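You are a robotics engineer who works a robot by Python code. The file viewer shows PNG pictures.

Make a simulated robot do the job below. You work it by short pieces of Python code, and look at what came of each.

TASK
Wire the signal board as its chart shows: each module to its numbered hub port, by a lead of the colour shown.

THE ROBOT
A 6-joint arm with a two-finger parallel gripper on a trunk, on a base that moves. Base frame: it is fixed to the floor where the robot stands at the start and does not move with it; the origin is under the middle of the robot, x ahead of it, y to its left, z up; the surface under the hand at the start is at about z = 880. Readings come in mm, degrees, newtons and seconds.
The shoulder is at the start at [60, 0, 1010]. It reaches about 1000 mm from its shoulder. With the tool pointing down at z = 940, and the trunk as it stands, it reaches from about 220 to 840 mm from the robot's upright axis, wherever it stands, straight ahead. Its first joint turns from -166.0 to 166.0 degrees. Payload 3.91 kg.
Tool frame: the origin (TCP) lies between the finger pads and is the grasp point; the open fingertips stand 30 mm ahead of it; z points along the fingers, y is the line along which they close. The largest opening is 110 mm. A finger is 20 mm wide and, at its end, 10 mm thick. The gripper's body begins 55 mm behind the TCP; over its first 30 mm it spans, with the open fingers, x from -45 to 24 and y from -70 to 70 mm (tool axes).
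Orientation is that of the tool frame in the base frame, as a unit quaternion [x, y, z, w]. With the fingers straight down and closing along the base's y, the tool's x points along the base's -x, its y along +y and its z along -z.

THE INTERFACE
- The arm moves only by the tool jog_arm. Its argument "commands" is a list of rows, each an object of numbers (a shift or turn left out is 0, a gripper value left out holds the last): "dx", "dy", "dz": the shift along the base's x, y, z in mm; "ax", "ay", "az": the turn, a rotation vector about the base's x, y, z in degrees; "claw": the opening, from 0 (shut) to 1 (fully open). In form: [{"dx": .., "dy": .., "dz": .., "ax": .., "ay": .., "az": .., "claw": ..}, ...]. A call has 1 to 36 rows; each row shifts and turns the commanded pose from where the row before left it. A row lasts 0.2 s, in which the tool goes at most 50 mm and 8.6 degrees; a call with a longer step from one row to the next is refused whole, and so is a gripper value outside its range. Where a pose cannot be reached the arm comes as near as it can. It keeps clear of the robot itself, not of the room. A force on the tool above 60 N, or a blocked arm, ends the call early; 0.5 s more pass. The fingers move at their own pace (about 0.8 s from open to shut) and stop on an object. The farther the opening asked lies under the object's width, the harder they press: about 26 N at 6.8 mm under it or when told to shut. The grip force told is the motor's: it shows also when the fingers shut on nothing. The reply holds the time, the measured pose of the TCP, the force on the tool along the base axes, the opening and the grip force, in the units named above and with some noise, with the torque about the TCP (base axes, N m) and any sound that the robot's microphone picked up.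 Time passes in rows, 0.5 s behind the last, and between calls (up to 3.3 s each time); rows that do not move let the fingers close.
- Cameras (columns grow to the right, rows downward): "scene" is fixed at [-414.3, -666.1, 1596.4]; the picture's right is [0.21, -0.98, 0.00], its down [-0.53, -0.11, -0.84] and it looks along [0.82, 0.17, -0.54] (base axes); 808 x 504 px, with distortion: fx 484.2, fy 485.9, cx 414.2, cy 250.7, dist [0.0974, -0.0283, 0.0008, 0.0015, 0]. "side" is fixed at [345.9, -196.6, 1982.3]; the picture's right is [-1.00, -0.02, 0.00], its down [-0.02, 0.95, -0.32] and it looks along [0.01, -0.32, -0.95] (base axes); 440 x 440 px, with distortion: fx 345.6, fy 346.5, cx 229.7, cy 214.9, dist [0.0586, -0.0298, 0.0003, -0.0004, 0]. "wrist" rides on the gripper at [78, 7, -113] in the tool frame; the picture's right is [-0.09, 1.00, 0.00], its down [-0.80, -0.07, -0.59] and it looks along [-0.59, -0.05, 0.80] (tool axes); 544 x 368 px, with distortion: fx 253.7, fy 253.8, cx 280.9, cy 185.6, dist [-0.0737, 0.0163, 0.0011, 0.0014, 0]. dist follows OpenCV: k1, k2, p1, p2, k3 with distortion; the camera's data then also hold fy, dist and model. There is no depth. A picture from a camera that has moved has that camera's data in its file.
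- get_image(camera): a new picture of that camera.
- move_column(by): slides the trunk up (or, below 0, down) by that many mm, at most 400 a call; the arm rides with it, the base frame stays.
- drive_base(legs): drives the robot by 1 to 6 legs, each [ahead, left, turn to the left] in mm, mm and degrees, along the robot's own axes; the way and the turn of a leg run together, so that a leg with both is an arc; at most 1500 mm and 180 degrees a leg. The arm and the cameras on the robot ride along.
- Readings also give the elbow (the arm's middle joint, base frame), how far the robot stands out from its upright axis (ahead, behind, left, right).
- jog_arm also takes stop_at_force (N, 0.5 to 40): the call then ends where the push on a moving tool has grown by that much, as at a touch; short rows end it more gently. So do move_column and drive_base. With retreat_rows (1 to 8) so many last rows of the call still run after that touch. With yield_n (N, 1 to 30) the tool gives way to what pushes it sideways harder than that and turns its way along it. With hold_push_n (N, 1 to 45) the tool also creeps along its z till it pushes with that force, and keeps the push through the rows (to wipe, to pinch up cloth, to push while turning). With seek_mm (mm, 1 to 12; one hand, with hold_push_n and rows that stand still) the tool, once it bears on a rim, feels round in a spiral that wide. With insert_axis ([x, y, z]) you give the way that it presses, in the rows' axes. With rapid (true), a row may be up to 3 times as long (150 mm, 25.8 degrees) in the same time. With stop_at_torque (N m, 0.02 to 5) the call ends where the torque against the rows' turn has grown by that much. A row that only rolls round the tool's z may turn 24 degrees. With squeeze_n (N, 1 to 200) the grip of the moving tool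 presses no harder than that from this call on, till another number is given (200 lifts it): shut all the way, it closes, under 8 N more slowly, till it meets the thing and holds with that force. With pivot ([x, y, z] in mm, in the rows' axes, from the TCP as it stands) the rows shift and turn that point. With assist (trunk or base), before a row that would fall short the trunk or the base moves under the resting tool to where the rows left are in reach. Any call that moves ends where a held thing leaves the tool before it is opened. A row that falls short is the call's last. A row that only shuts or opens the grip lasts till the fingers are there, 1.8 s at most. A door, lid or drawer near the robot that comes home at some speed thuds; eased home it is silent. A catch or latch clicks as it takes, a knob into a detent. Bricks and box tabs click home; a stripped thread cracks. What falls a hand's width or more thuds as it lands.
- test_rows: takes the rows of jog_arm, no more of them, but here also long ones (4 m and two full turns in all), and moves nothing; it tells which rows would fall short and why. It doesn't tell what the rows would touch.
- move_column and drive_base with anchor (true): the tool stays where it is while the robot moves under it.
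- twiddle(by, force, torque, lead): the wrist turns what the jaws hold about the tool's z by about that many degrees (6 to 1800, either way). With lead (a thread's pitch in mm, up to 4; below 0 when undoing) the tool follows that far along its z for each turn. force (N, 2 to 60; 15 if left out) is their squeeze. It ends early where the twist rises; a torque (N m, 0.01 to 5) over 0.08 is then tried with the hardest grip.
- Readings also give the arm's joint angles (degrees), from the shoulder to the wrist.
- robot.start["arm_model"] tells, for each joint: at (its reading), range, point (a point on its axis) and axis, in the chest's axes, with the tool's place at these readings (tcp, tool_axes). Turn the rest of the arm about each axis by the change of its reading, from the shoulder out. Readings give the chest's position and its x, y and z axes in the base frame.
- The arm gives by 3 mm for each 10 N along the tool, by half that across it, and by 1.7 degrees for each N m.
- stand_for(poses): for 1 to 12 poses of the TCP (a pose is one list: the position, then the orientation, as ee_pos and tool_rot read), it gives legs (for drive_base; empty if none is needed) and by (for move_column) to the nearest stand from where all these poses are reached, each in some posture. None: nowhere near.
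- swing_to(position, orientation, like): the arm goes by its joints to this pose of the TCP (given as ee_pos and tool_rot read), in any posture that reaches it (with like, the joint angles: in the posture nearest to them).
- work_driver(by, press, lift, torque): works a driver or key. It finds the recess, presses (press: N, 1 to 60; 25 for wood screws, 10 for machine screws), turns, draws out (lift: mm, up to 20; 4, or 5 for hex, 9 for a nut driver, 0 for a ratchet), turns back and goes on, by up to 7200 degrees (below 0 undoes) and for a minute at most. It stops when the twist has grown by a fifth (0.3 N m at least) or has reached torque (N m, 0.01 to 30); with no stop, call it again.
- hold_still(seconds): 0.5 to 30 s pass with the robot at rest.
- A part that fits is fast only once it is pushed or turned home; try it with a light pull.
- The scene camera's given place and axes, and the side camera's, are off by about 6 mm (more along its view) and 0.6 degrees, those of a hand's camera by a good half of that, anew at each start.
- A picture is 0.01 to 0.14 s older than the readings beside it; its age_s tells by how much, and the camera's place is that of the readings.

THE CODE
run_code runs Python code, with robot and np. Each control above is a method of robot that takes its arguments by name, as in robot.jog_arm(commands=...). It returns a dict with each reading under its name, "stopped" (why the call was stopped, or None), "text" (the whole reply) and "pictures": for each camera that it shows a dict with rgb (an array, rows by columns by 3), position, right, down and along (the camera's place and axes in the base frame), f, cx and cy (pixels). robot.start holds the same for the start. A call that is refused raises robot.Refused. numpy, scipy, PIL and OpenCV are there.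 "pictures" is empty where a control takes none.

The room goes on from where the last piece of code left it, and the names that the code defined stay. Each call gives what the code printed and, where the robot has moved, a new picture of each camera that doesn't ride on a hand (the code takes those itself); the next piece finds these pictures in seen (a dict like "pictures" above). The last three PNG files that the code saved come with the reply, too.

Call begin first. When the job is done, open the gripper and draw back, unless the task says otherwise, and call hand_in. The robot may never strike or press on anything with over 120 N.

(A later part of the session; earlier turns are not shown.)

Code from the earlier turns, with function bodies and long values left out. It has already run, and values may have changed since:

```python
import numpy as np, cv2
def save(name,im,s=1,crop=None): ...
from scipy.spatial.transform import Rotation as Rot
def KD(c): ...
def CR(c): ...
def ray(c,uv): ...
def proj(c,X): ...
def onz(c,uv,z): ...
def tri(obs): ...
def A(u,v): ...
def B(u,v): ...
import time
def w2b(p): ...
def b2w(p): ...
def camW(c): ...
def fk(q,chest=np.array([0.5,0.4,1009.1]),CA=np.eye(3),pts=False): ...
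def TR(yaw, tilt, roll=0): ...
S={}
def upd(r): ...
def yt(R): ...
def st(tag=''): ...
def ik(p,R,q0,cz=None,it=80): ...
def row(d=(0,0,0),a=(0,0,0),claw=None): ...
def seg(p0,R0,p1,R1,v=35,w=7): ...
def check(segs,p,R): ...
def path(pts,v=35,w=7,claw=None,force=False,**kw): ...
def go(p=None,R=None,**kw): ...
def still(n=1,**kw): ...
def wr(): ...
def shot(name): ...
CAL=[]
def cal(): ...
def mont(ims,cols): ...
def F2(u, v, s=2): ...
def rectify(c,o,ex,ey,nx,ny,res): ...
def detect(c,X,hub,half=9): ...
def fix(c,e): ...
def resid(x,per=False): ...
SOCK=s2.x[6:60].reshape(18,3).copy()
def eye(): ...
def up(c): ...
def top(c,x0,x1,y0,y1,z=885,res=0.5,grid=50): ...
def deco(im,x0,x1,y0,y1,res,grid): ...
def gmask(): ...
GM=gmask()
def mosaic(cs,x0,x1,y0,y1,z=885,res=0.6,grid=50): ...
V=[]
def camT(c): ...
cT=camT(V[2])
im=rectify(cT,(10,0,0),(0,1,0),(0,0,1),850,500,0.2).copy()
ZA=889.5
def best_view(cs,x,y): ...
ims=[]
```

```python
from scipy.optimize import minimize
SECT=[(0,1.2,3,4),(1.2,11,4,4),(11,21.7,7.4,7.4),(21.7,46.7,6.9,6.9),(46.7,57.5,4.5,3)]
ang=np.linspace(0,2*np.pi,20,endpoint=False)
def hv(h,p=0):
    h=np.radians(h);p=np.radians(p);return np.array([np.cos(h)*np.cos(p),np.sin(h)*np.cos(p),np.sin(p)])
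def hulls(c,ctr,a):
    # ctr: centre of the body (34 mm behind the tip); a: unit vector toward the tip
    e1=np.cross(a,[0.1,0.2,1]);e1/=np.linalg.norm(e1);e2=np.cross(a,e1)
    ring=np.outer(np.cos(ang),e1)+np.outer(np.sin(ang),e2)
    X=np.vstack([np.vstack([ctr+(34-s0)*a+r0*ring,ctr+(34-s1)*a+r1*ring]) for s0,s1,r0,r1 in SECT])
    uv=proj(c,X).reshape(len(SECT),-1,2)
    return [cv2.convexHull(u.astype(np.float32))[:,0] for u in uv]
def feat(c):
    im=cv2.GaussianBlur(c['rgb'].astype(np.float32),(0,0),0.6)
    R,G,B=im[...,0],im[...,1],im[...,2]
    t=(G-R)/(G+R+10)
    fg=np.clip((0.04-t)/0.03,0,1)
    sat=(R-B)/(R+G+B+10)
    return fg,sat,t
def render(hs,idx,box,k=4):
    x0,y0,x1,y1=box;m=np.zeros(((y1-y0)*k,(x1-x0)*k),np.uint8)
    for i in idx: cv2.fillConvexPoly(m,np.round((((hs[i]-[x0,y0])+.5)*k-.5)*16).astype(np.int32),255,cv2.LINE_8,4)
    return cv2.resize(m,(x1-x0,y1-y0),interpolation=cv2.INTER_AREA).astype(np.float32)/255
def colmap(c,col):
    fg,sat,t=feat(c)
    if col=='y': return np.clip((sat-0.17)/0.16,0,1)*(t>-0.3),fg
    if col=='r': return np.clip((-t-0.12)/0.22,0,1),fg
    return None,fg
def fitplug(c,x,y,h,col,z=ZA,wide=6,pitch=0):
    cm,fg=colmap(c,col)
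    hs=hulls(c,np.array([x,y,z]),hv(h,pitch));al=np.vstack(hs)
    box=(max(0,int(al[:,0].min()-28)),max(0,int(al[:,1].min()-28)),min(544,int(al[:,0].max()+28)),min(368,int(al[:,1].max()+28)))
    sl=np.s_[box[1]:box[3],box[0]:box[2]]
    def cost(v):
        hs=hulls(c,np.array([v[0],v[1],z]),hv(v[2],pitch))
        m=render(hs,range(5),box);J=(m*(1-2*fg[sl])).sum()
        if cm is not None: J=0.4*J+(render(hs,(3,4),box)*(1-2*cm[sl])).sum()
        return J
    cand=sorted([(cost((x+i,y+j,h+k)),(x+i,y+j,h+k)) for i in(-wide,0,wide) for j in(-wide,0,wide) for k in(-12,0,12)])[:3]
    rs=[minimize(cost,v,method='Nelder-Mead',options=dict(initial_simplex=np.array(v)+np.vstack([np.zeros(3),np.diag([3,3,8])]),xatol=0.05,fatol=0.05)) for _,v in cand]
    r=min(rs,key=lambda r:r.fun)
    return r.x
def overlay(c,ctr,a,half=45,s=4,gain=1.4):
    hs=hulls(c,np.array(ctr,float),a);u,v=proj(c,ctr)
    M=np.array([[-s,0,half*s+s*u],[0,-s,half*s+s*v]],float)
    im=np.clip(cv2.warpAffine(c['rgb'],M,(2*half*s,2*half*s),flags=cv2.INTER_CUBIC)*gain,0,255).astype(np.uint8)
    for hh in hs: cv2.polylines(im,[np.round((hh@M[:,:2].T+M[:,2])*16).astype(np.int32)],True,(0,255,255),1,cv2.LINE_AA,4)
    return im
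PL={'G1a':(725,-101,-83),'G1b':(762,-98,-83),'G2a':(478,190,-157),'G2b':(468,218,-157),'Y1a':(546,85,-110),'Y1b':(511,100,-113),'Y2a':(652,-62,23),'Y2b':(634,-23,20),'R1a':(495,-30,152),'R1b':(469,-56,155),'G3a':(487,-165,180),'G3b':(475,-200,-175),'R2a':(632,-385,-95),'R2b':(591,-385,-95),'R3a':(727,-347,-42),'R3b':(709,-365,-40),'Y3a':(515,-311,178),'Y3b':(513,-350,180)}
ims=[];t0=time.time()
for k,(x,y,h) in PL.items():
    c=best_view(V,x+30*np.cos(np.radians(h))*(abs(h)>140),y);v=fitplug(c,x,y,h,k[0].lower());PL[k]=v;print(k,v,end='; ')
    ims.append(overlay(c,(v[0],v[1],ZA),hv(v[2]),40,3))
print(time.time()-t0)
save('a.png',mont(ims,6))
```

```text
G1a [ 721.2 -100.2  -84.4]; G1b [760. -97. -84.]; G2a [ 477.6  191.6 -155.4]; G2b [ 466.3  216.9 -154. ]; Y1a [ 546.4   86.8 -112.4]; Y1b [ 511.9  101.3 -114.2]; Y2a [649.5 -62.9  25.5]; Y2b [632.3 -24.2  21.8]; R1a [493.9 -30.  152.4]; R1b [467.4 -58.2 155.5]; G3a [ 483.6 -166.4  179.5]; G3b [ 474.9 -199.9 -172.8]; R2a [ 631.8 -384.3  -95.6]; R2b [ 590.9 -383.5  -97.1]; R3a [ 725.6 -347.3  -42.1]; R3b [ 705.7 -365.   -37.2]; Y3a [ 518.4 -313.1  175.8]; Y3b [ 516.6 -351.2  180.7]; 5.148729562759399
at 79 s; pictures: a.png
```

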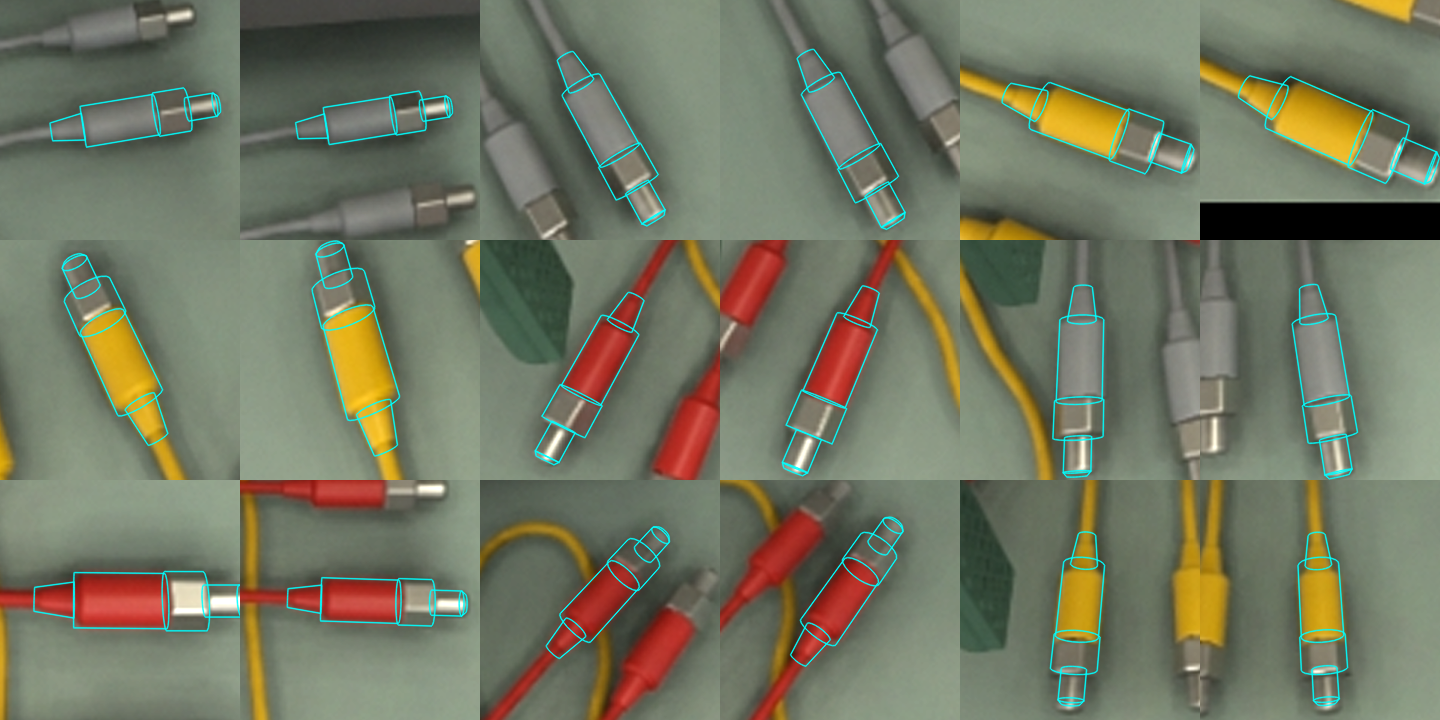

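```python
_path0=path
def path(pts,**kw):
    r=_path0(pts,**kw);eye();return r
def fine(p,R,tol=0.5,n=3,**kw):
    for i in range(n):
        r=go(p,R,**kw)
        if r['stopped']: return r
        if np.linalg.norm(S['p']-p)<tol and Rot.from_matrix(S['R']@R.T).magnitude()<0.005: break
    return r
def claw(mm,n=1,**kw):
    r=upd(robot.jog_arm(commands=[row(claw=mm/110)]*n,**kw));eye();return r
def column(cz,anchor=True):
    by=float(cz-S['cz'])
    if abs(by)>5: upd(robot.move_column(by=by,anchor=anchor));eye()
ZT=882.
def grasp_pose(v,tilt,rev=False,clear=1.0,fwd=0):
    # TCP pose for a plug with body centre v[:2], heading v[2]
    yaw=v[2]+(180 if rev else 0);t=np.radians(abs(tilt))
    z=ZT+clear+28*np.cos(t)+10*np.sin(t)
    off=(ZA-z)*-np.tan(t)*0.66 if tilt else 0
    p=np.array([v[0],v[1],z])-hv(yaw)*off*np.sign(tilt)+hv(v[2])*fwd
    return p,TR(yaw,tilt)
print(grasp_pose((0,0,0),35)[0])
go([500,-200,1100],TR(0,0),v=45);column(1080)
v=PL['G2a'];p,R=grasp_pose(v,0,True)
go(p+[0,0,150],R,v=45,claw=19/110)
fine(p+[0,0,35],R);st()
v=fitplug(S['c'],*v,'g',wide=3);print(v)
save('a.png',overlay(S['c'],(v[0],v[1],ZA),hv(v[2]),70,4))
```

```text
[-10.2   0.  911.7]
 t=89 p [477.4 191.7 945.1] ytb [24.9  0.2 -0. ] F [-0.3  0.4  0.1] gap 18.6 grip 0.1 q [-47.  43.  89.  -0.  48.  22.] cz 1079.3 
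[ 477.3  192.7 -155.2]
at 89 s; pictures: scene, side, a.png
```

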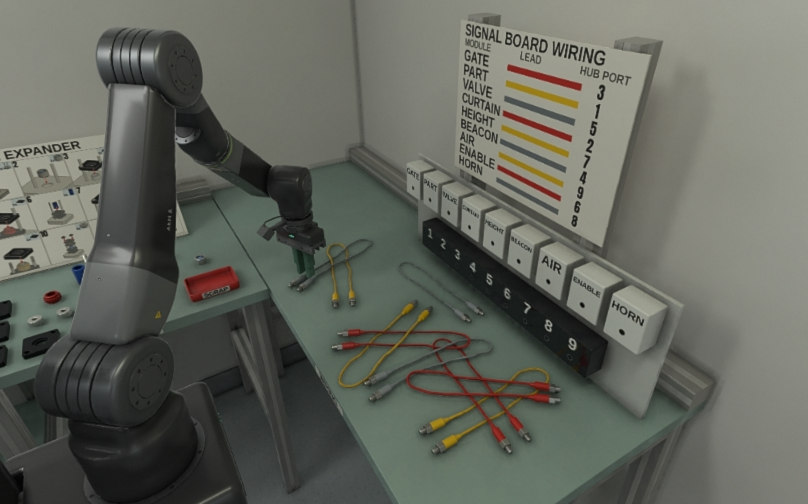

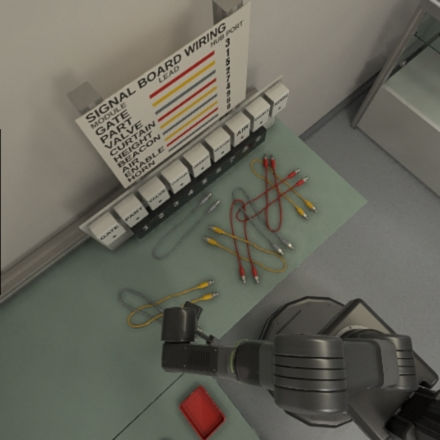

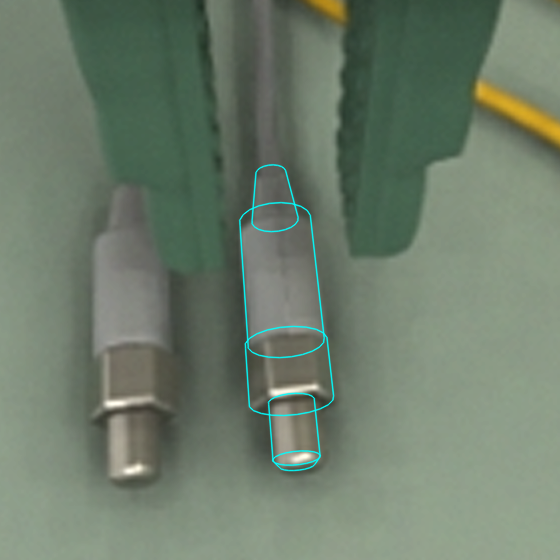

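```python
p,R=grasp_pose(v,0,True)
fine(p+[0,0,20],R);go(p,R,v=5,stop_at_force=6);st()
claw(0);still(2);st('shut')
go(p+[0,0,60],R,v=10);eye();st()
a1=up(S['c']);s1_=shot('scene')['rgb']
go([560,230,1170],R,v=20);st()
save('a.png',np.hstack([a1,up(S['c'])]),1.3)
save('b.png',np.hstack([s1_[100:380,230:480],shot('scene')['rgb'][100:380,230:480]]),2.5)
```

```text
t=92 p [479.6 192.8 910.2] ytb [25.  -0.1  0.1] F [ 0.3  0.3 -0.2] gap 18.6 grip 0.0 q [-46.  47.  89.   0.  44.  22.] cz 1079.3 
shut t=94 p [479.5 194.1 910.9] ytb [25.1  0.1  0. ] F [-0.3 -0.2  0.5] gap 12.5 grip 26.0 q [-46.  47.  89.  -0.  44.  22.] cz 1079.3 
 t=95 p [476.4 193.  968.2] ytb [24.4  0.  -0.1] F [ 0.  -0.8 -0.9] gap 12.5 grip 25.8 q [-47.  40.  88.  -0.  51.  23.] cz 1079.3 
 t=98 p [ 560.7  225.5 1171.6] ytb [25.  -0.  -0.1] F [-0.2  0.5  0.1] gap 12.5 grip 26.2 q [-43.  37.  56.   0.  86.  18.] cz 1079.3
at 98 s; pictures: scene, side, a.png, b.png
```

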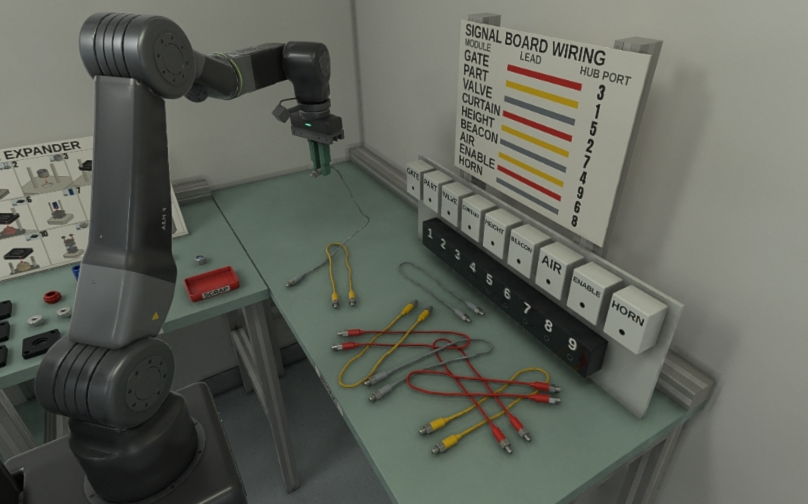

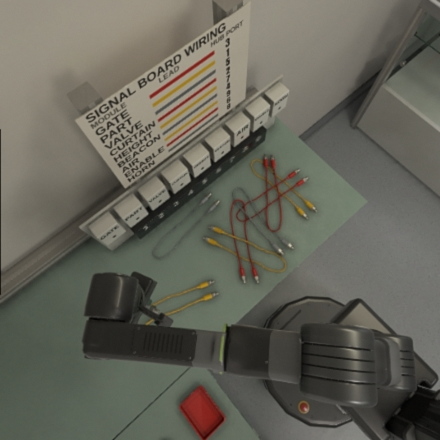

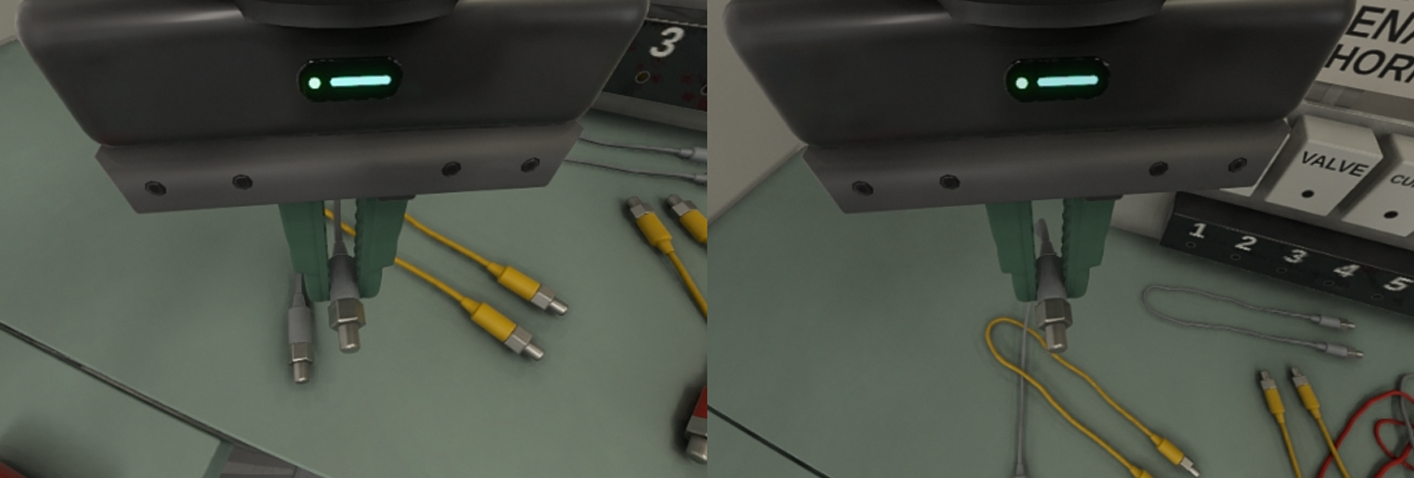

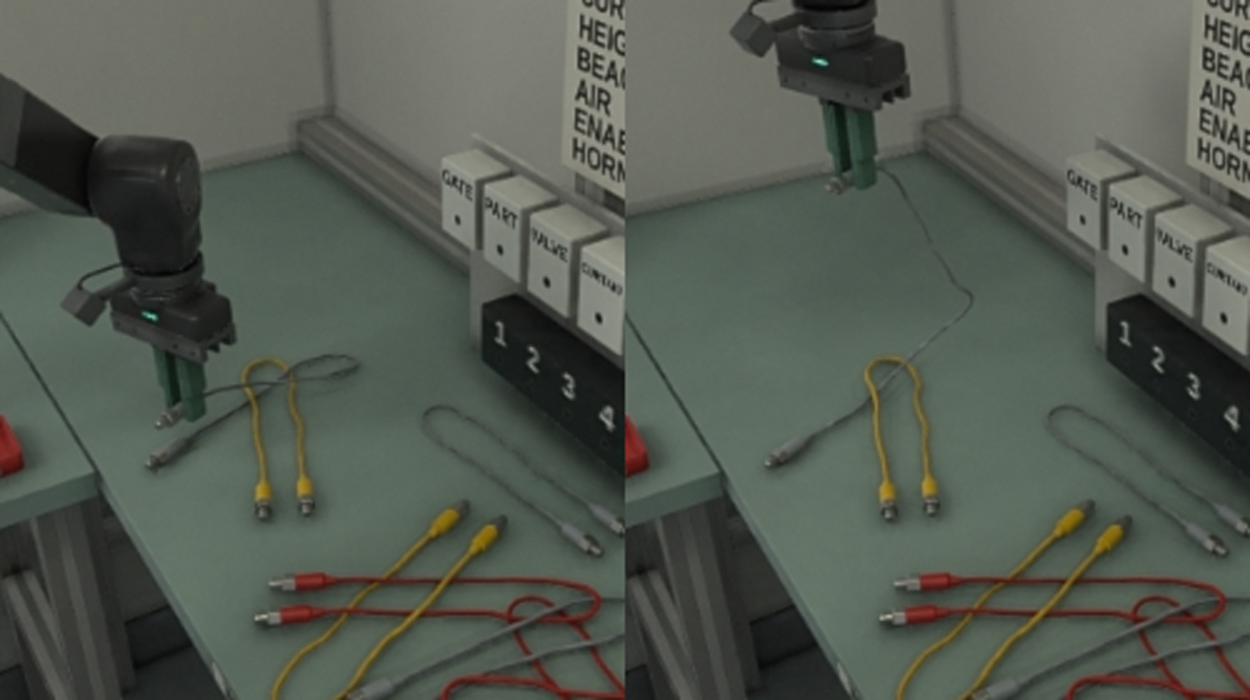

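```python
def both(tag=''):
    e=b2w(S['r']['ee_pos']);eye();print(tag,'t',S['r']['time_s'],'ee',e,'cam',S['p'])
for i in range(2):
    upd(robot.hold_still(seconds=1));both()
for d in [(0,0,20),(0,20,0),(0,20,0),(0,-20,0),(20,0,0),(0,0,20)]:
    upd(robot.jog_arm(commands=[row(np.array(d)/2)]*2));both(d)
    upd(robot.hold_still(seconds=0.5));both('   hold')
go([580,260,1330],R,v=15);st()
s1_=shot('scene')['rgb']
go([560,270,1470],R,v=15);st()
save('b.png',np.hstack([s1_[0:380,230:480],shot('scene')['rgb'][0:380,230:480]]),2.2)
```

```text
t 99.2 ee [ 560.9  224.9 1172.7] cam [ 560.5  225.4 1171.5]
 t 100.2 ee [ 560.9  225.  1172.7] cam [ 560.5  225.5 1171.4]
(0, 0, 20) t 100.9 ee [ 561.5  226.1 1191.9] cam [ 560.3  226.7 1191.6]
   hold t 101.8 ee [ 561.6  226.3 1191.7] cam [ 560.4  226.8 1191.4]
(0, 20, 0) t 102.9 ee [ 563.   248.5 1192.5] cam [ 562.5  246.6 1192.7]
   hold t 103.6 ee [ 563.2  248.1 1192.4] cam [ 562.7  246.5 1192.5]
(0, 20, 0) t 104.5 ee [ 562.5  268.7 1193.9] cam [ 561.6  268.4 1193.4]
   hold t 105.0 ee [ 562.5  268.7 1193.9] cam [ 561.6  268.3 1193.3]
(0, -20, 0) t 105.7 ee [ 561.5  248.3 1191.7] cam [ 560.7  248.4 1192.1]
   hold t 106.2 ee [ 561.6  248.6 1191.5] cam [ 560.8  248.7 1191.9]
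(20, 0, 0) t 107.1 ee [ 580.5  248.7 1192.4] cam [ 580.7  248.3 1192.3]
   hold t 107.6 ee [ 580.5  248.9 1192.4] cam [ 580.7  248.5 1192.3]
(0, 0, 20) t 108.3 ee [ 580.9  247.6 1212.5] cam [ 581.4  247.5 1211.6]
   hold t 108.8 ee [ 580.9  247.7 1212.4] cam [ 581.3  247.6 1211.5]
Traceback (most recent call last):
  File "code17", line 9, in <module>
    go([580,260,1330],R,v=15);st()
    ~~^^^^^^^^^^^^^^^^^^^^^^^
  File "code5", line 44, in go
    def go(p=None,R=None,**kw): return path([(p,R)],**kw)
                                       ~~~~^^^^^^^^^^^^^^
  File "code15", line 4, in path
    r=_path0(pts,**kw);eye();return r
  File "code5", line 38, in path
    if bad and not force: raise Exception('path bad %s'%bad[:3])
                          ^^^^^^^^^^^^^^^^^^^^^^^^^^^^^^^^^^^^^^
Exception: path bad [(7, array([-44.,  45.,  18.,   0., 117.,  20.]), np.float64(0.0))]
at 109 s; pictures: scene, side
```

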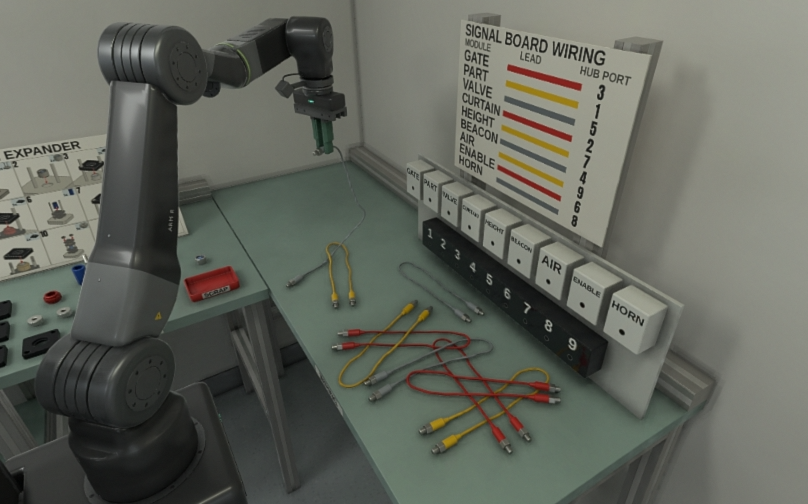

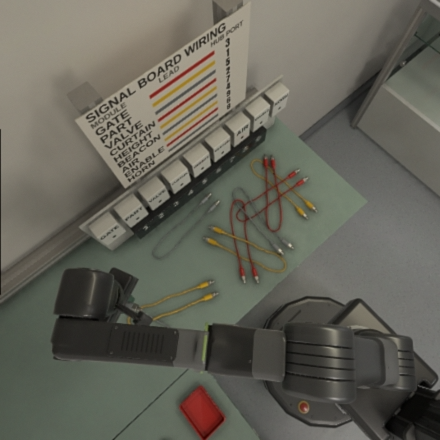

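```python
column(1120,anchor=False)
go([580,260,1340],TR(25,15),v=15);st()
s1_=shot('scene')['rgb']
for z,t,x,y in [(1440,25,550,260),(1440,30,570,280),(1470,35,570,280)]:
    print(z,t,ik(np.array([x,y,z],float),TR(25,t),S['q']))
go([560,270,1430],TR(25,30),v=15);st()
save('b.png',np.hstack([s1_[0:380,230:480],shot('scene')['rgb'][0:380,230:480]]),2.2)
```

```text
t=112 p [ 579.7  257.2 1342.6] ytb [25.1 14.9 -0. ] F [-0.3  0.6 -0.5] gap 12.4 grip 25.7 q [-46.  34.  43.  -5.  89.  20.] cz 1119.9 
1440 25 (array([-49.4,  28.4,  38.9, -10.2,  89.8,  22.8]), np.float64(0.0001015873512947046))
1440 30 (array([-49.8,  30.2,  37.9, -12.4,  84.4,  23.4]), np.float64(7.368855654901188e-05))
1470 35 (array([-50.5,  28.9,  36.8, -14.7,  82.3,  23.7]), np.float64(0.00040450099086249315))
 t=114 p [ 559.9  272.3 1429.9] ytb [25.  30.2  0. ] F [-0.9  0.2 -0.4] gap 12.4 grip 26.0 q [-50.  27.  43. -13.  82.  24.] cz 1119.9
at 115 s; pictures: scene, side, b.png
```

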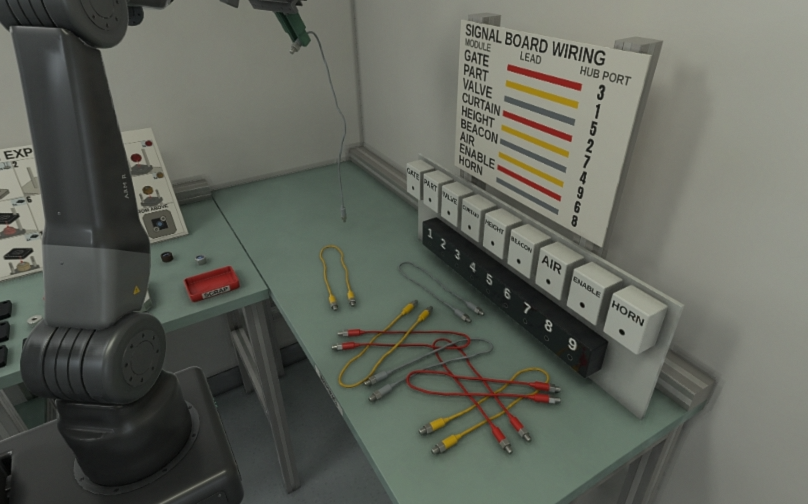

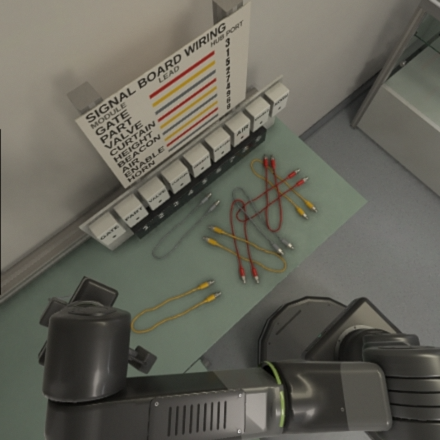

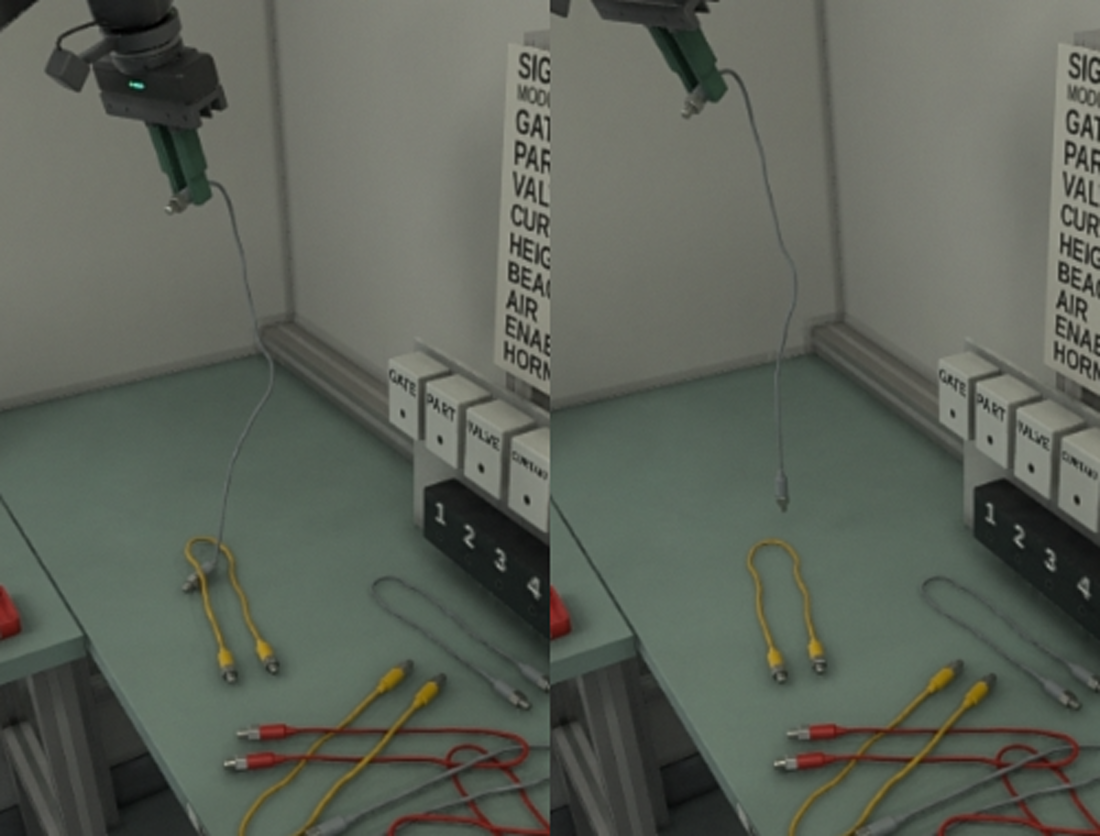

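```python
path([([640,400,1440],TR(35,35)),([640,410,1380],TR(35,35)),([590,500,1240],TR(50,30)),([490,570,1090],TR(70,20)),([460,520,1000],TR(90,5)),([460,420,930],TR(90,0))],v=18,w=4);st()
save('a.png',shot('scene')['rgb'][100:380,180:480],2.5)
```

```text
Traceback (most recent call last):
  File "code19", line 2, in <module>
    path([([640,400,1440],TR(35,35)),([640,410,1380],TR(35,35)),([590,500,1240],TR(50,30)),([490,570,1090],TR(70,20)),([460,520,1000],TR(90,5)),([460,420,930],TR(90,0))],v=18,w=4);st()
    ~~~~^^^^^^^^^^^^^^^^^^^^^^^^^^^^^^^^^^^^^^^^^^^^^^^^^^^^^^^^^^^^^^^^^^^^^^^^^^^^^^^^^^^^^^^^^^^^^^^^^^^^^^^^^^^^^^^^^^^^^^^^^^^^^^^^^^^^^^^^^^^^^^^^^^^^^^^^^^^^^^^^^^^^^^^^^^^
  File "code15", line 4, in path
    r=_path0(pts,**kw);eye();return r
  File "code5", line 38, in path
    if bad and not force: raise Exception('path bad %s'%bad[:3])
                          ^^^^^^^^^^^^^^^^^^^^^^^^^^^^^^^^^^^^^^
Exception: path bad [(7, array([-51.,  53.,   0., -10.,  94.,  14.]), np.float64(0.0)), (8, array([-51.,  54.,  -2.,  -9.,  94.,  13.]), np.float64(6.9)), (9, array([-51.,  57.,  -6.,  -9.,  95.,  13.]), np.float64(0.0))]
at 115 s; pictures: none, as the robot has not moved
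```

```python
path([([620,370,1435],TR(35,38)),([620,380,1380],TR(35,38)),([560,470,1240],TR(50,35)),([470,550,1090],TR(70,25)),([460,510,1000],TR(90,8)),([460,420,930],TR(90,0))],v=18,w=4);st()
save('a.png',shot('scene')['rgb'][100:380,180:480],2.5)
```

```text
t=129 p [462.8 419.  931.1] ytb [89.8 -0.1  0.1] F [-0.7  0.8  0. ] gap 12.5 grip 26.5 q [-61.  63.  56.   0.  60. -28.] cz 1119.8
at 129 s; pictures: scene, side, a.png
```

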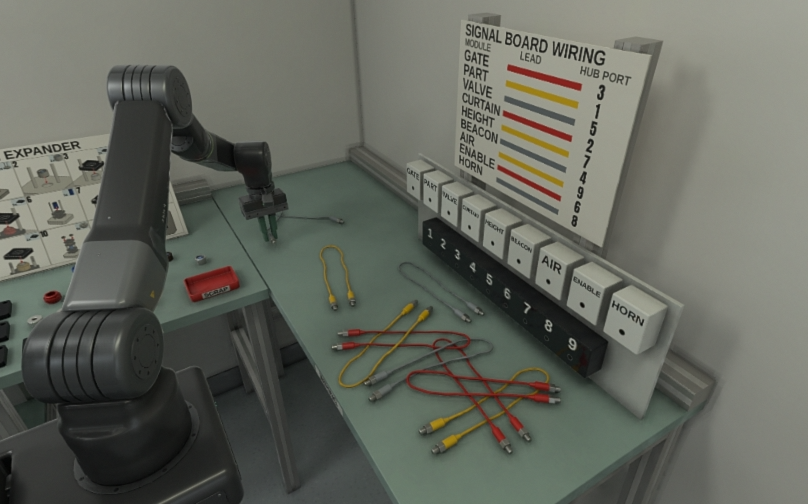

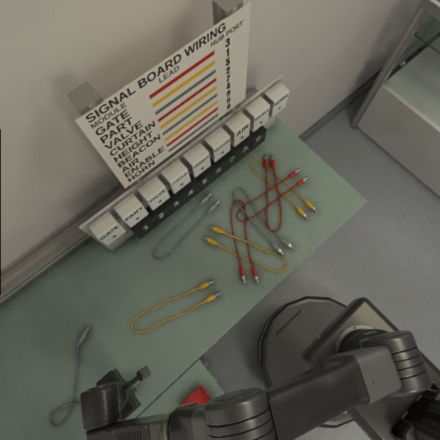

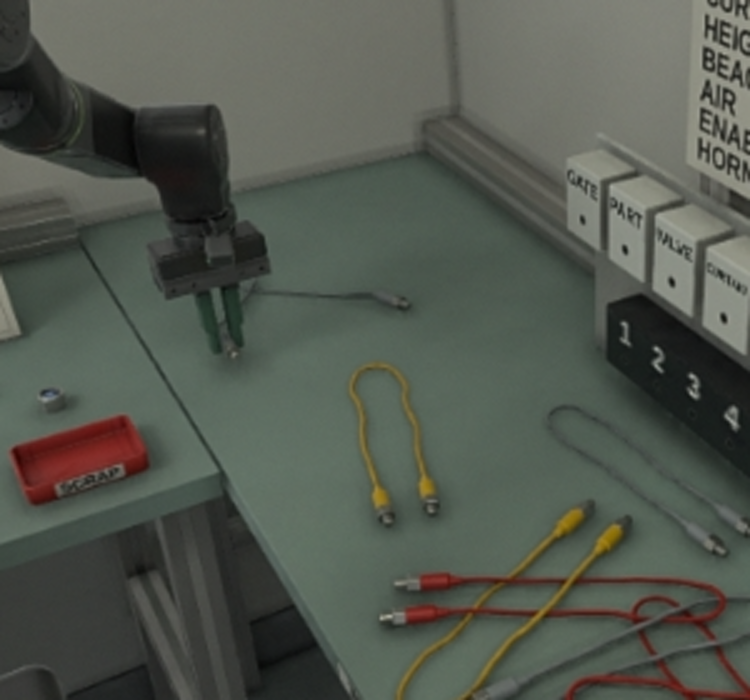

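```python
go([460,410,912],TR(90,0),v=5,stop_at_force=6);claw(30);go([460,410,1020],v=25);st()
go([560,250,1060],TR(0,10),v=40);column(960)
go([700,147,1000],TR(0,20),claw=30/110);fine([712,147,950],TR(0,20));st()
save('a.png',top(S['c'],650,790,80,220,884,0.25,20))
```

```text
t=133 p [ 461.6  409.4 1019. ] ytb [90.2  0.3 -0.1] F [-0.   0.7  0.9] gap 30.4 grip 0.0 q [-61.  55.  56.   0.  68. -29.] cz 1119.8 
 t=142 p [710.8 147.3 949.8] ytb [ 0.3 20.3  0.3] F [-0.1 -0.2 -0.1] gap 30.4 grip 0.0 q [-32.  46.  63. -13.  54.  38.] cz 962.0
at 142 s; pictures: scene, side, a.png
```

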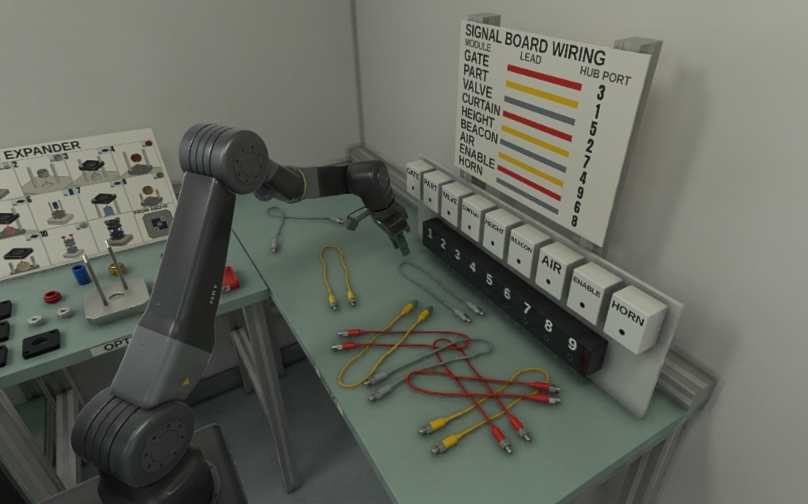

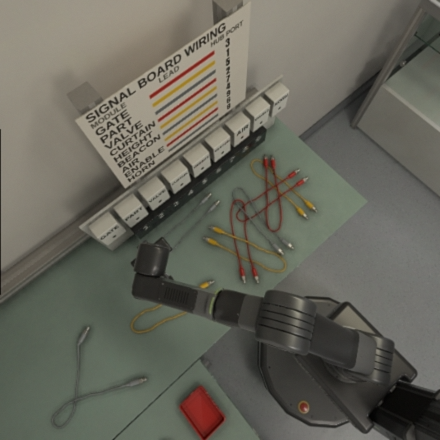

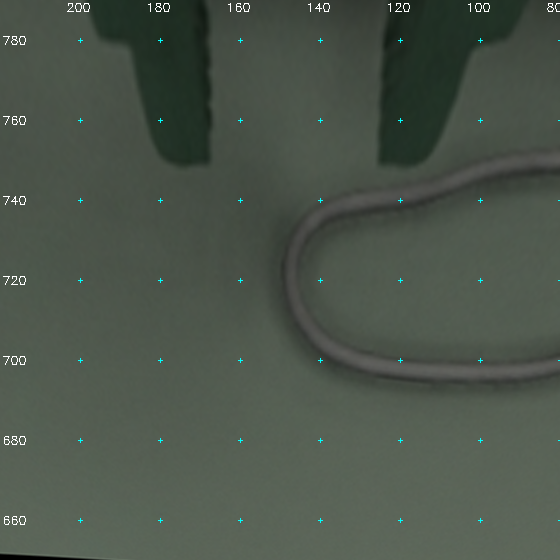

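```python
R=TR(0,12)
fine([718,146,925],R)
_=go([718,146,906],R,v=2,stop_at_force=3);st()
go(S['p']+[0,0,0.5],R);claw(0);still(2);st()
go(S['p']+[0,0,12],R,v=6)
path([([690,260,930],TR(0,15)),([665,400,930],TR(15,20)),([650,490,930],TR(20,25))],v=15);st()
save('a.png',shot('side')['rgb'][170:440,0:240],3)
```

```text
!! t=146 p [717.5 145.  910.7] ytb [-0.2 12.   0.1] F [ 0.5 -0.3  0.2] gap 30.4 grip 0.0 q [-30.  52.  57.  -7.  61.  34.] cz 962.0 STOP:stopped in row 10: the force on the tool changed by as much as was asked; the commanded pose now lies on the row's line, as far along as the tool got
 t=146 p [716.6 146.2 910.7] ytb [-0.2 11.8  0.1] F [ 0.5 -0.3  0.2] gap 30.4 grip 0.0 q [-30.  52.  57.  -7.  61.  34.] cz 962.0 STOP:stopped in row 10: the force on the tool changed by as much as was asked; the commanded pose now lies on the row's line, as far along as the tool got
 t=148 p [718.3 148.  911.2] ytb [-0.  12.3 -0.2] F [-0.1 -0.1  0.1] gap 3.4 grip 25.7 q [-30.  52.  57.  -7.  61.  34.] cz 962.0 
 t=154 p [649.3 490.  930.6] ytb [20.3 25.1  0.1] F [-0.1 -0.1 -1.4] gap 3.4 grip 26.4 q [-55.  70.  21. -15.  69.  38.] cz 963.1
at 154 s; pictures: scene, side, a.png
```

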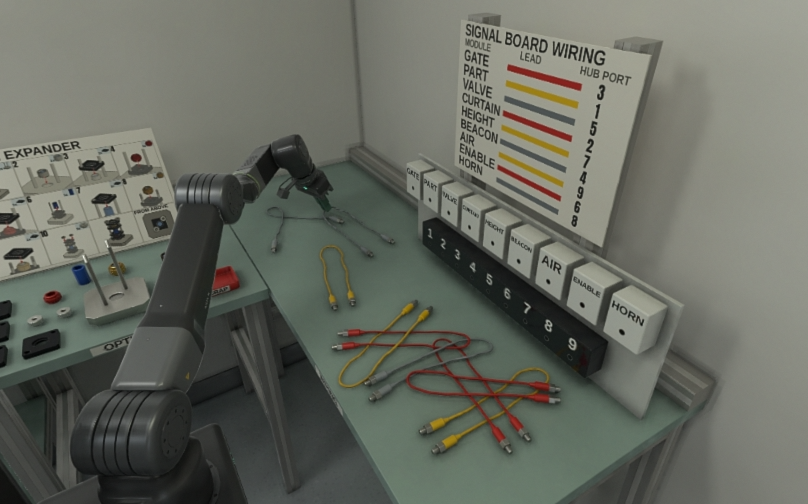

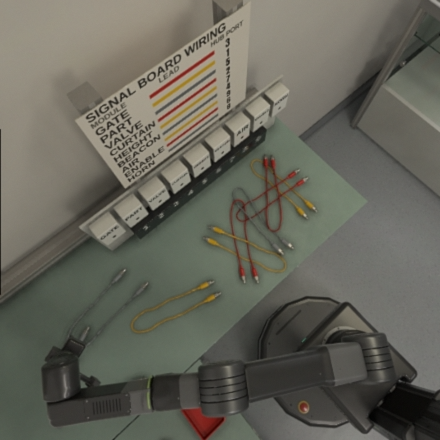

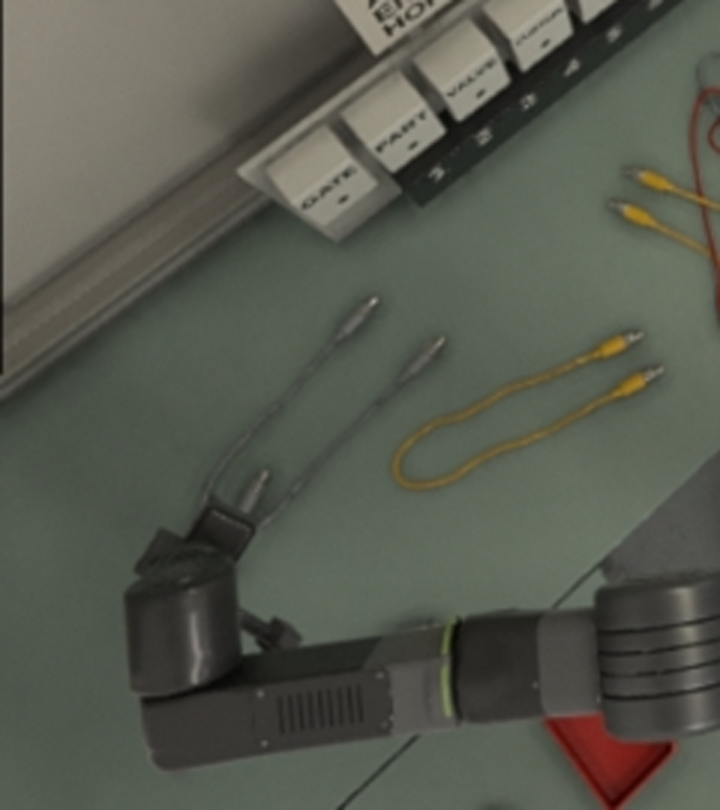

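```python
go(S['p']+[0,0,-10],v=5,stop_at_force=4);claw(25);go(S['p']+[-20,-20,100],v=25)
ZT=881.5
def hover(v,col,tilt=35,rev=False,op=24,wide=5,h=35,**kw):
    p,R=grasp_pose(v,tilt,rev)
    go(p+[0,0,110],R,v=45,w=8,claw=op/110)
    go(p+[0,0,h]-hv(v[2])*(0 if rev else -10),R,v=25)
    v2=fitplug(S['c'],*v,col,wide=wide,**kw);print('fit',v2)
    return v2,overlay(S['c'],(v2[0],v2[1],ZA),hv(v2[2]),60,3)
go([540,150,1080],TR(-40,20),v=45)
v,im=hover(PL['Y1a'],'y',wide=8);st()
save('a.png',im)
```

```text
fit [ 544.3   91.4 -107.9]
 t=164 p [545.1  89.3 947. ] ytb [-112.1   35.    -0.1] F [ 0.2 -1.1  0.6] gap 24.3 grip 0.1 q [-38.  46.  70. -16.  96. 154.] cz 962.5
at 164 s; pictures: scene, side, a.png
```

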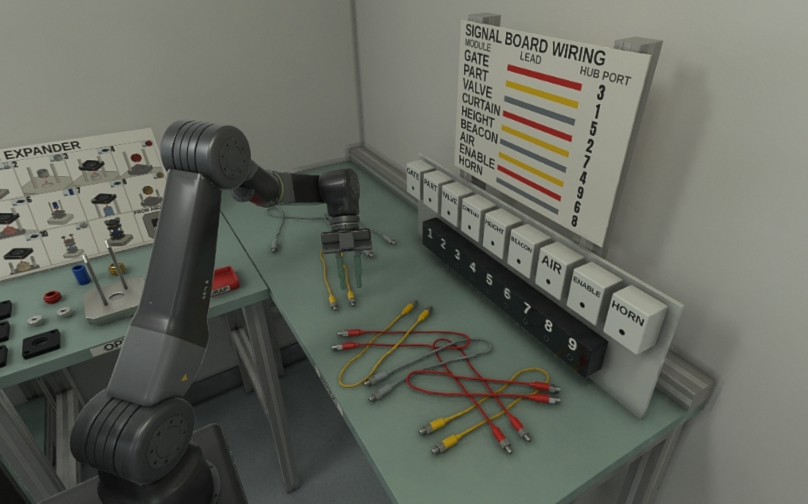

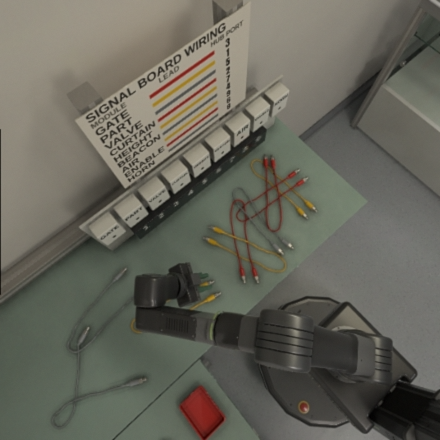

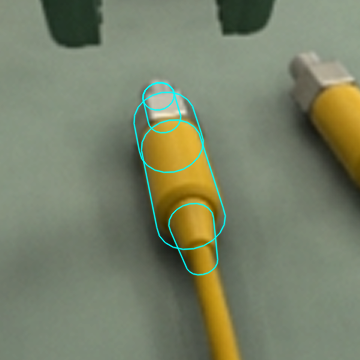

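```python
c1=S['c']
go([545,50,985],TR(-108,0));c2=S['c']
def fit3(cs,ctr,h,pitch,col,free=(0,1,2,3,4),masks=None,prior=None):
    D=[]
    x0=np.r_[ctr,h,pitch].astype(float)
    for c in cs:
        cm,fg=colmap(c,col)
        al=np.vstack(hulls(c,x0[:3],hv(h,pitch)))
        box=(max(0,int(al[:,0].min()-22)),max(0,int(al[:,1].min()-22)),min(544,int(al[:,0].max()+22)),min(368,int(al[:,1].max()+22)))
        sl=np.s_[box[1]:box[3],box[0]:box[2]]
        D.append((c,box,1-2*fg[sl],None if cm is None else 1-2*cm[sl]))
    free=list(free)
    def cost(u):
        x=x0.copy();x[free]=u;J=0
        for c,box,a,b in D:
            hs=hulls(c,x[:3],hv(x[3],x[4]))
            j=(render(hs,range(5),box)*a).sum()
            if b is not None: j=0.4*j+(render(hs,(3,4),box)*b).sum()
            J+=j
        return J
    u=x0[free]
    for k in range(2):
        r=minimize(cost,u,method='Nelder-Mead',options=dict(initial_simplex=u+np.vstack([np.zeros(len(free)),np.diag(np.array([2,2,2,5,5.])[free])*(-1)**k]),xatol=0.05,fatol=0.05));u=r.x
    x=x0.copy();x[free]=u;return x
print(fitplug(c2,*v,'y'))
x=fit3([c1,c2],(v[0],v[1],ZA),v[2],0,'y');print(x)
save('a.png',np.hstack([overlay(c,x[:3],hv(x[3],x[4]),50,6) for c in (c1,c2)]))
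```

```text
[ 544.1   86.  -108.2]
[ 543.1   87.2  886.5 -107.4    2.7]
at 166 s; pictures: scene, side, a.png
```

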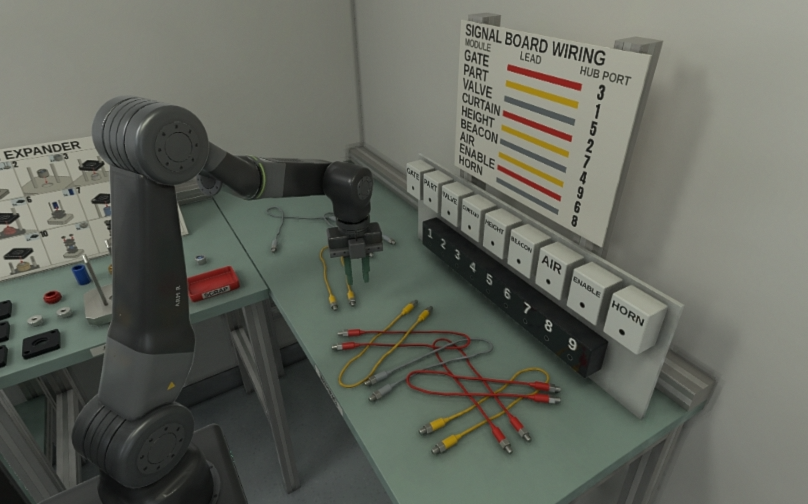

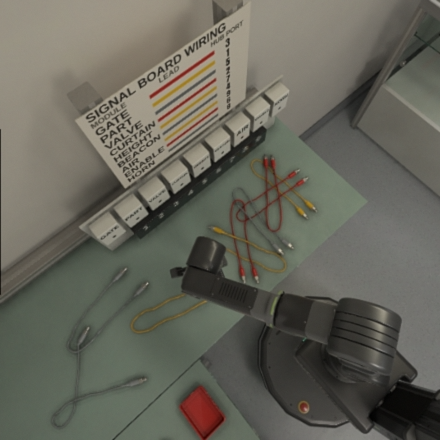

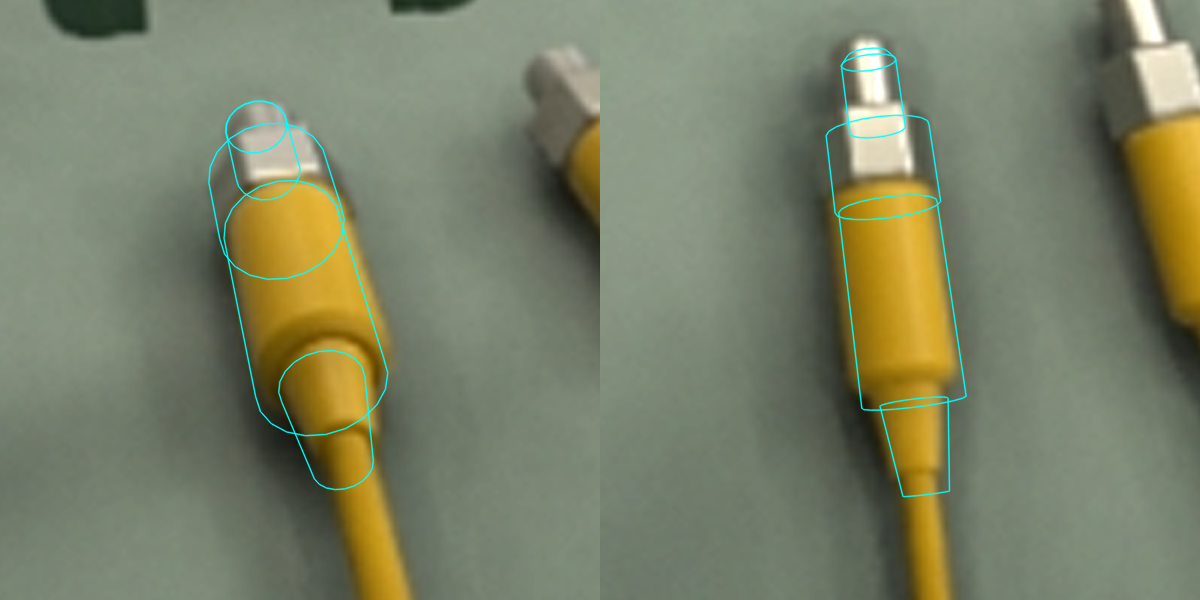

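```python
def grab(v,tilt=35,rev=False,lift=50):
    p,R=grasp_pose(v,tilt,rev,clear=0.5)
    fine(p+[0,0,22],R,tol=0.9,v=25)
    r=_path0([(p+[0,0,-2.5],R)],v=3,stop_at_force=3.5);eye();z0=S['p'][2]
    print('down',S['p']-p,'touch' if r['stopped'] else 'no touch')
    go(S['p']+[0,0,0.6],R);S['pre']=S['c']
    claw(0);still(2);eye();S['post']=S['c'];st('shut')
    if lift: go(S['p']+[0,0,lift],R,v=10)
v=np.array([544,85.5,-108.2])
grab(v);st()
def zoomT(c,s=6,half=45,gain=1.5):
    u,v=proj(camT(c),(0,0,24))
    M=np.array([[-s,0,half*s+s*u],[0,-s,half*s+s*v]],float)
    return np.clip(cv2.warpAffine(c['rgb'],M,(2*half*s,2*half*s),flags=cv2.INTER_CUBIC)*gain,0,255).astype(np.uint8)
save('a.png',np.hstack([zoomT(c,5) for c in (S['pre'],S['post'],S['c'])]))
```

```text
!! t=170 p [549.5  93.8 909.5] ytb [-108.    35.1   -0.3] F [-0.1 -0.2 -0.3] gap 24.3 grip 0.2 q [-39.  49.  71. -18.  91. 152.] cz 962.4 STOP:stopped in row 9: the force on the tool changed by as much as was asked; the commanded pose now lies on the row's line, as far along as the tool got
down [ 2.4 -0.6 -0.3] touch
shut t=172 p [549.5  93.9 910.7] ytb [-108.    34.9    0.2] F [0.4 0.2 0.2] gap 12.7 grip 26.0 q [-40.  48.  72. -18.  90. 153.] cz 962.4 
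 t=173 p [547.7  93.9 961.2] ytb [-108.5   34.8   -0.2] F [-1.1 -0.6  0.6] gap 12.6 grip 26.7 q [-39.  45.  69. -17.  97. 151.] cz 962.4
at 173 s; pictures: scene, side, a.png
```

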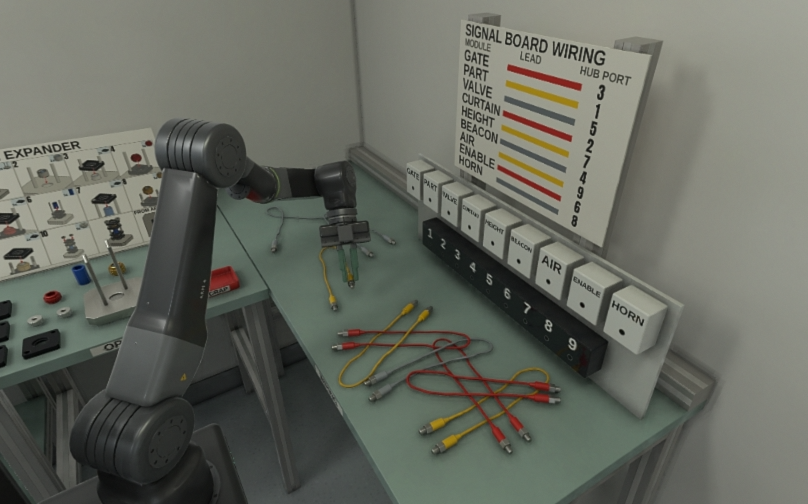

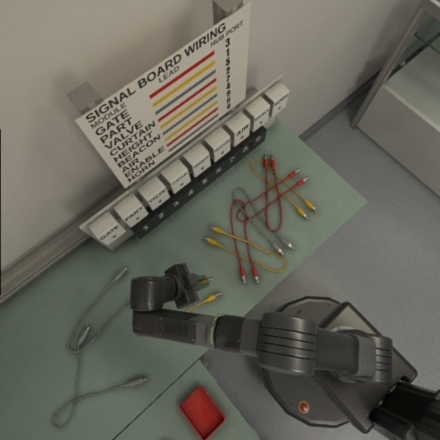

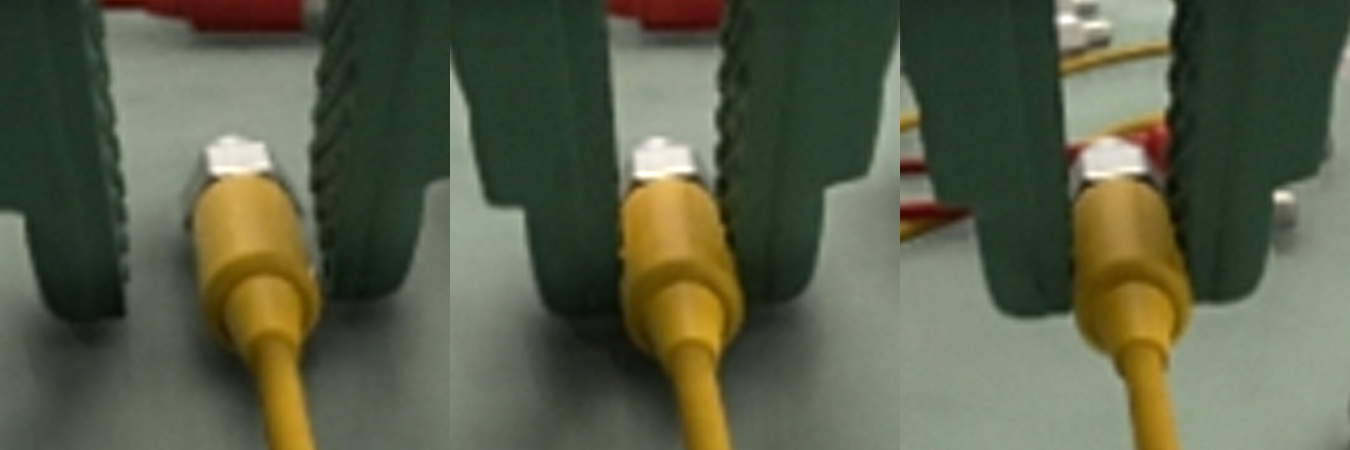

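```python
RI=TR(-0.18,35)
path([([580,120,980],TR(-50,35)),([680,110,975],RI)],v=20,w=6)
column(860)
HAND=dict(ctr=TR(0,35).T@np.array([9.3,0,-22.7]),a=TR(0,35).T@np.array([1.,0,0]))
def tip(): return S['p']+S['R']@(HAND['ctr']+34*HAND['a'])
def viewhand(c,s_idx=None,s=7,half=38,gain=1.6):
    im=zoomT(c,s,half,gain);cT=camT(c);u,v=proj(cT,(0,0,24))
    f=lambda uv:np.round((np.array([half*s+s*u,half*s+s*v])-s*uv)*16).astype(np.int32)
    im2=im.copy()
    for hh in hulls(cT,HAND['ctr'],HAND['a']): cv2.polylines(im2,[f(hh)],True,(0,255,255),1,cv2.LINE_AA,4)
    if s_idx is not None:
        ring=SOCK[s_idx]+5*np.c_[0*ang,np.cos(ang),np.sin(ang)]
        cv2.polylines(im2,[f(proj(c,ring))],True,(255,0,255),1,cv2.LINE_AA,4)
    return np.hstack([im,im2])
tg=SOCK[9]-RI@(HAND['ctr']+34*HAND['a'])
fine(tg-[25,0,0],RI,tol=0.7);a=viewhand(S['c'],9);print(tip()-SOCK[9])
fine(tg-[12,0,0],RI,tol=0.7);st();print(tip()-SOCK[9])
save('a.png',np.vstack([a,viewhand(S['c'],9)]))
```

```text
[-25.3  -0.3  -0.3]
 t=183 p [725.3 111.5 962.5] ytb [-0.2 34.9 -0.3] F [-0.5 -0.6 -0.6] gap 12.6 grip 26.0 q [-30.  36.  67. -23.  49.  42.] cz 861.2 
[-11.3   1.8  -2.5]
at 183 s; pictures: scene, side, a.png
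```

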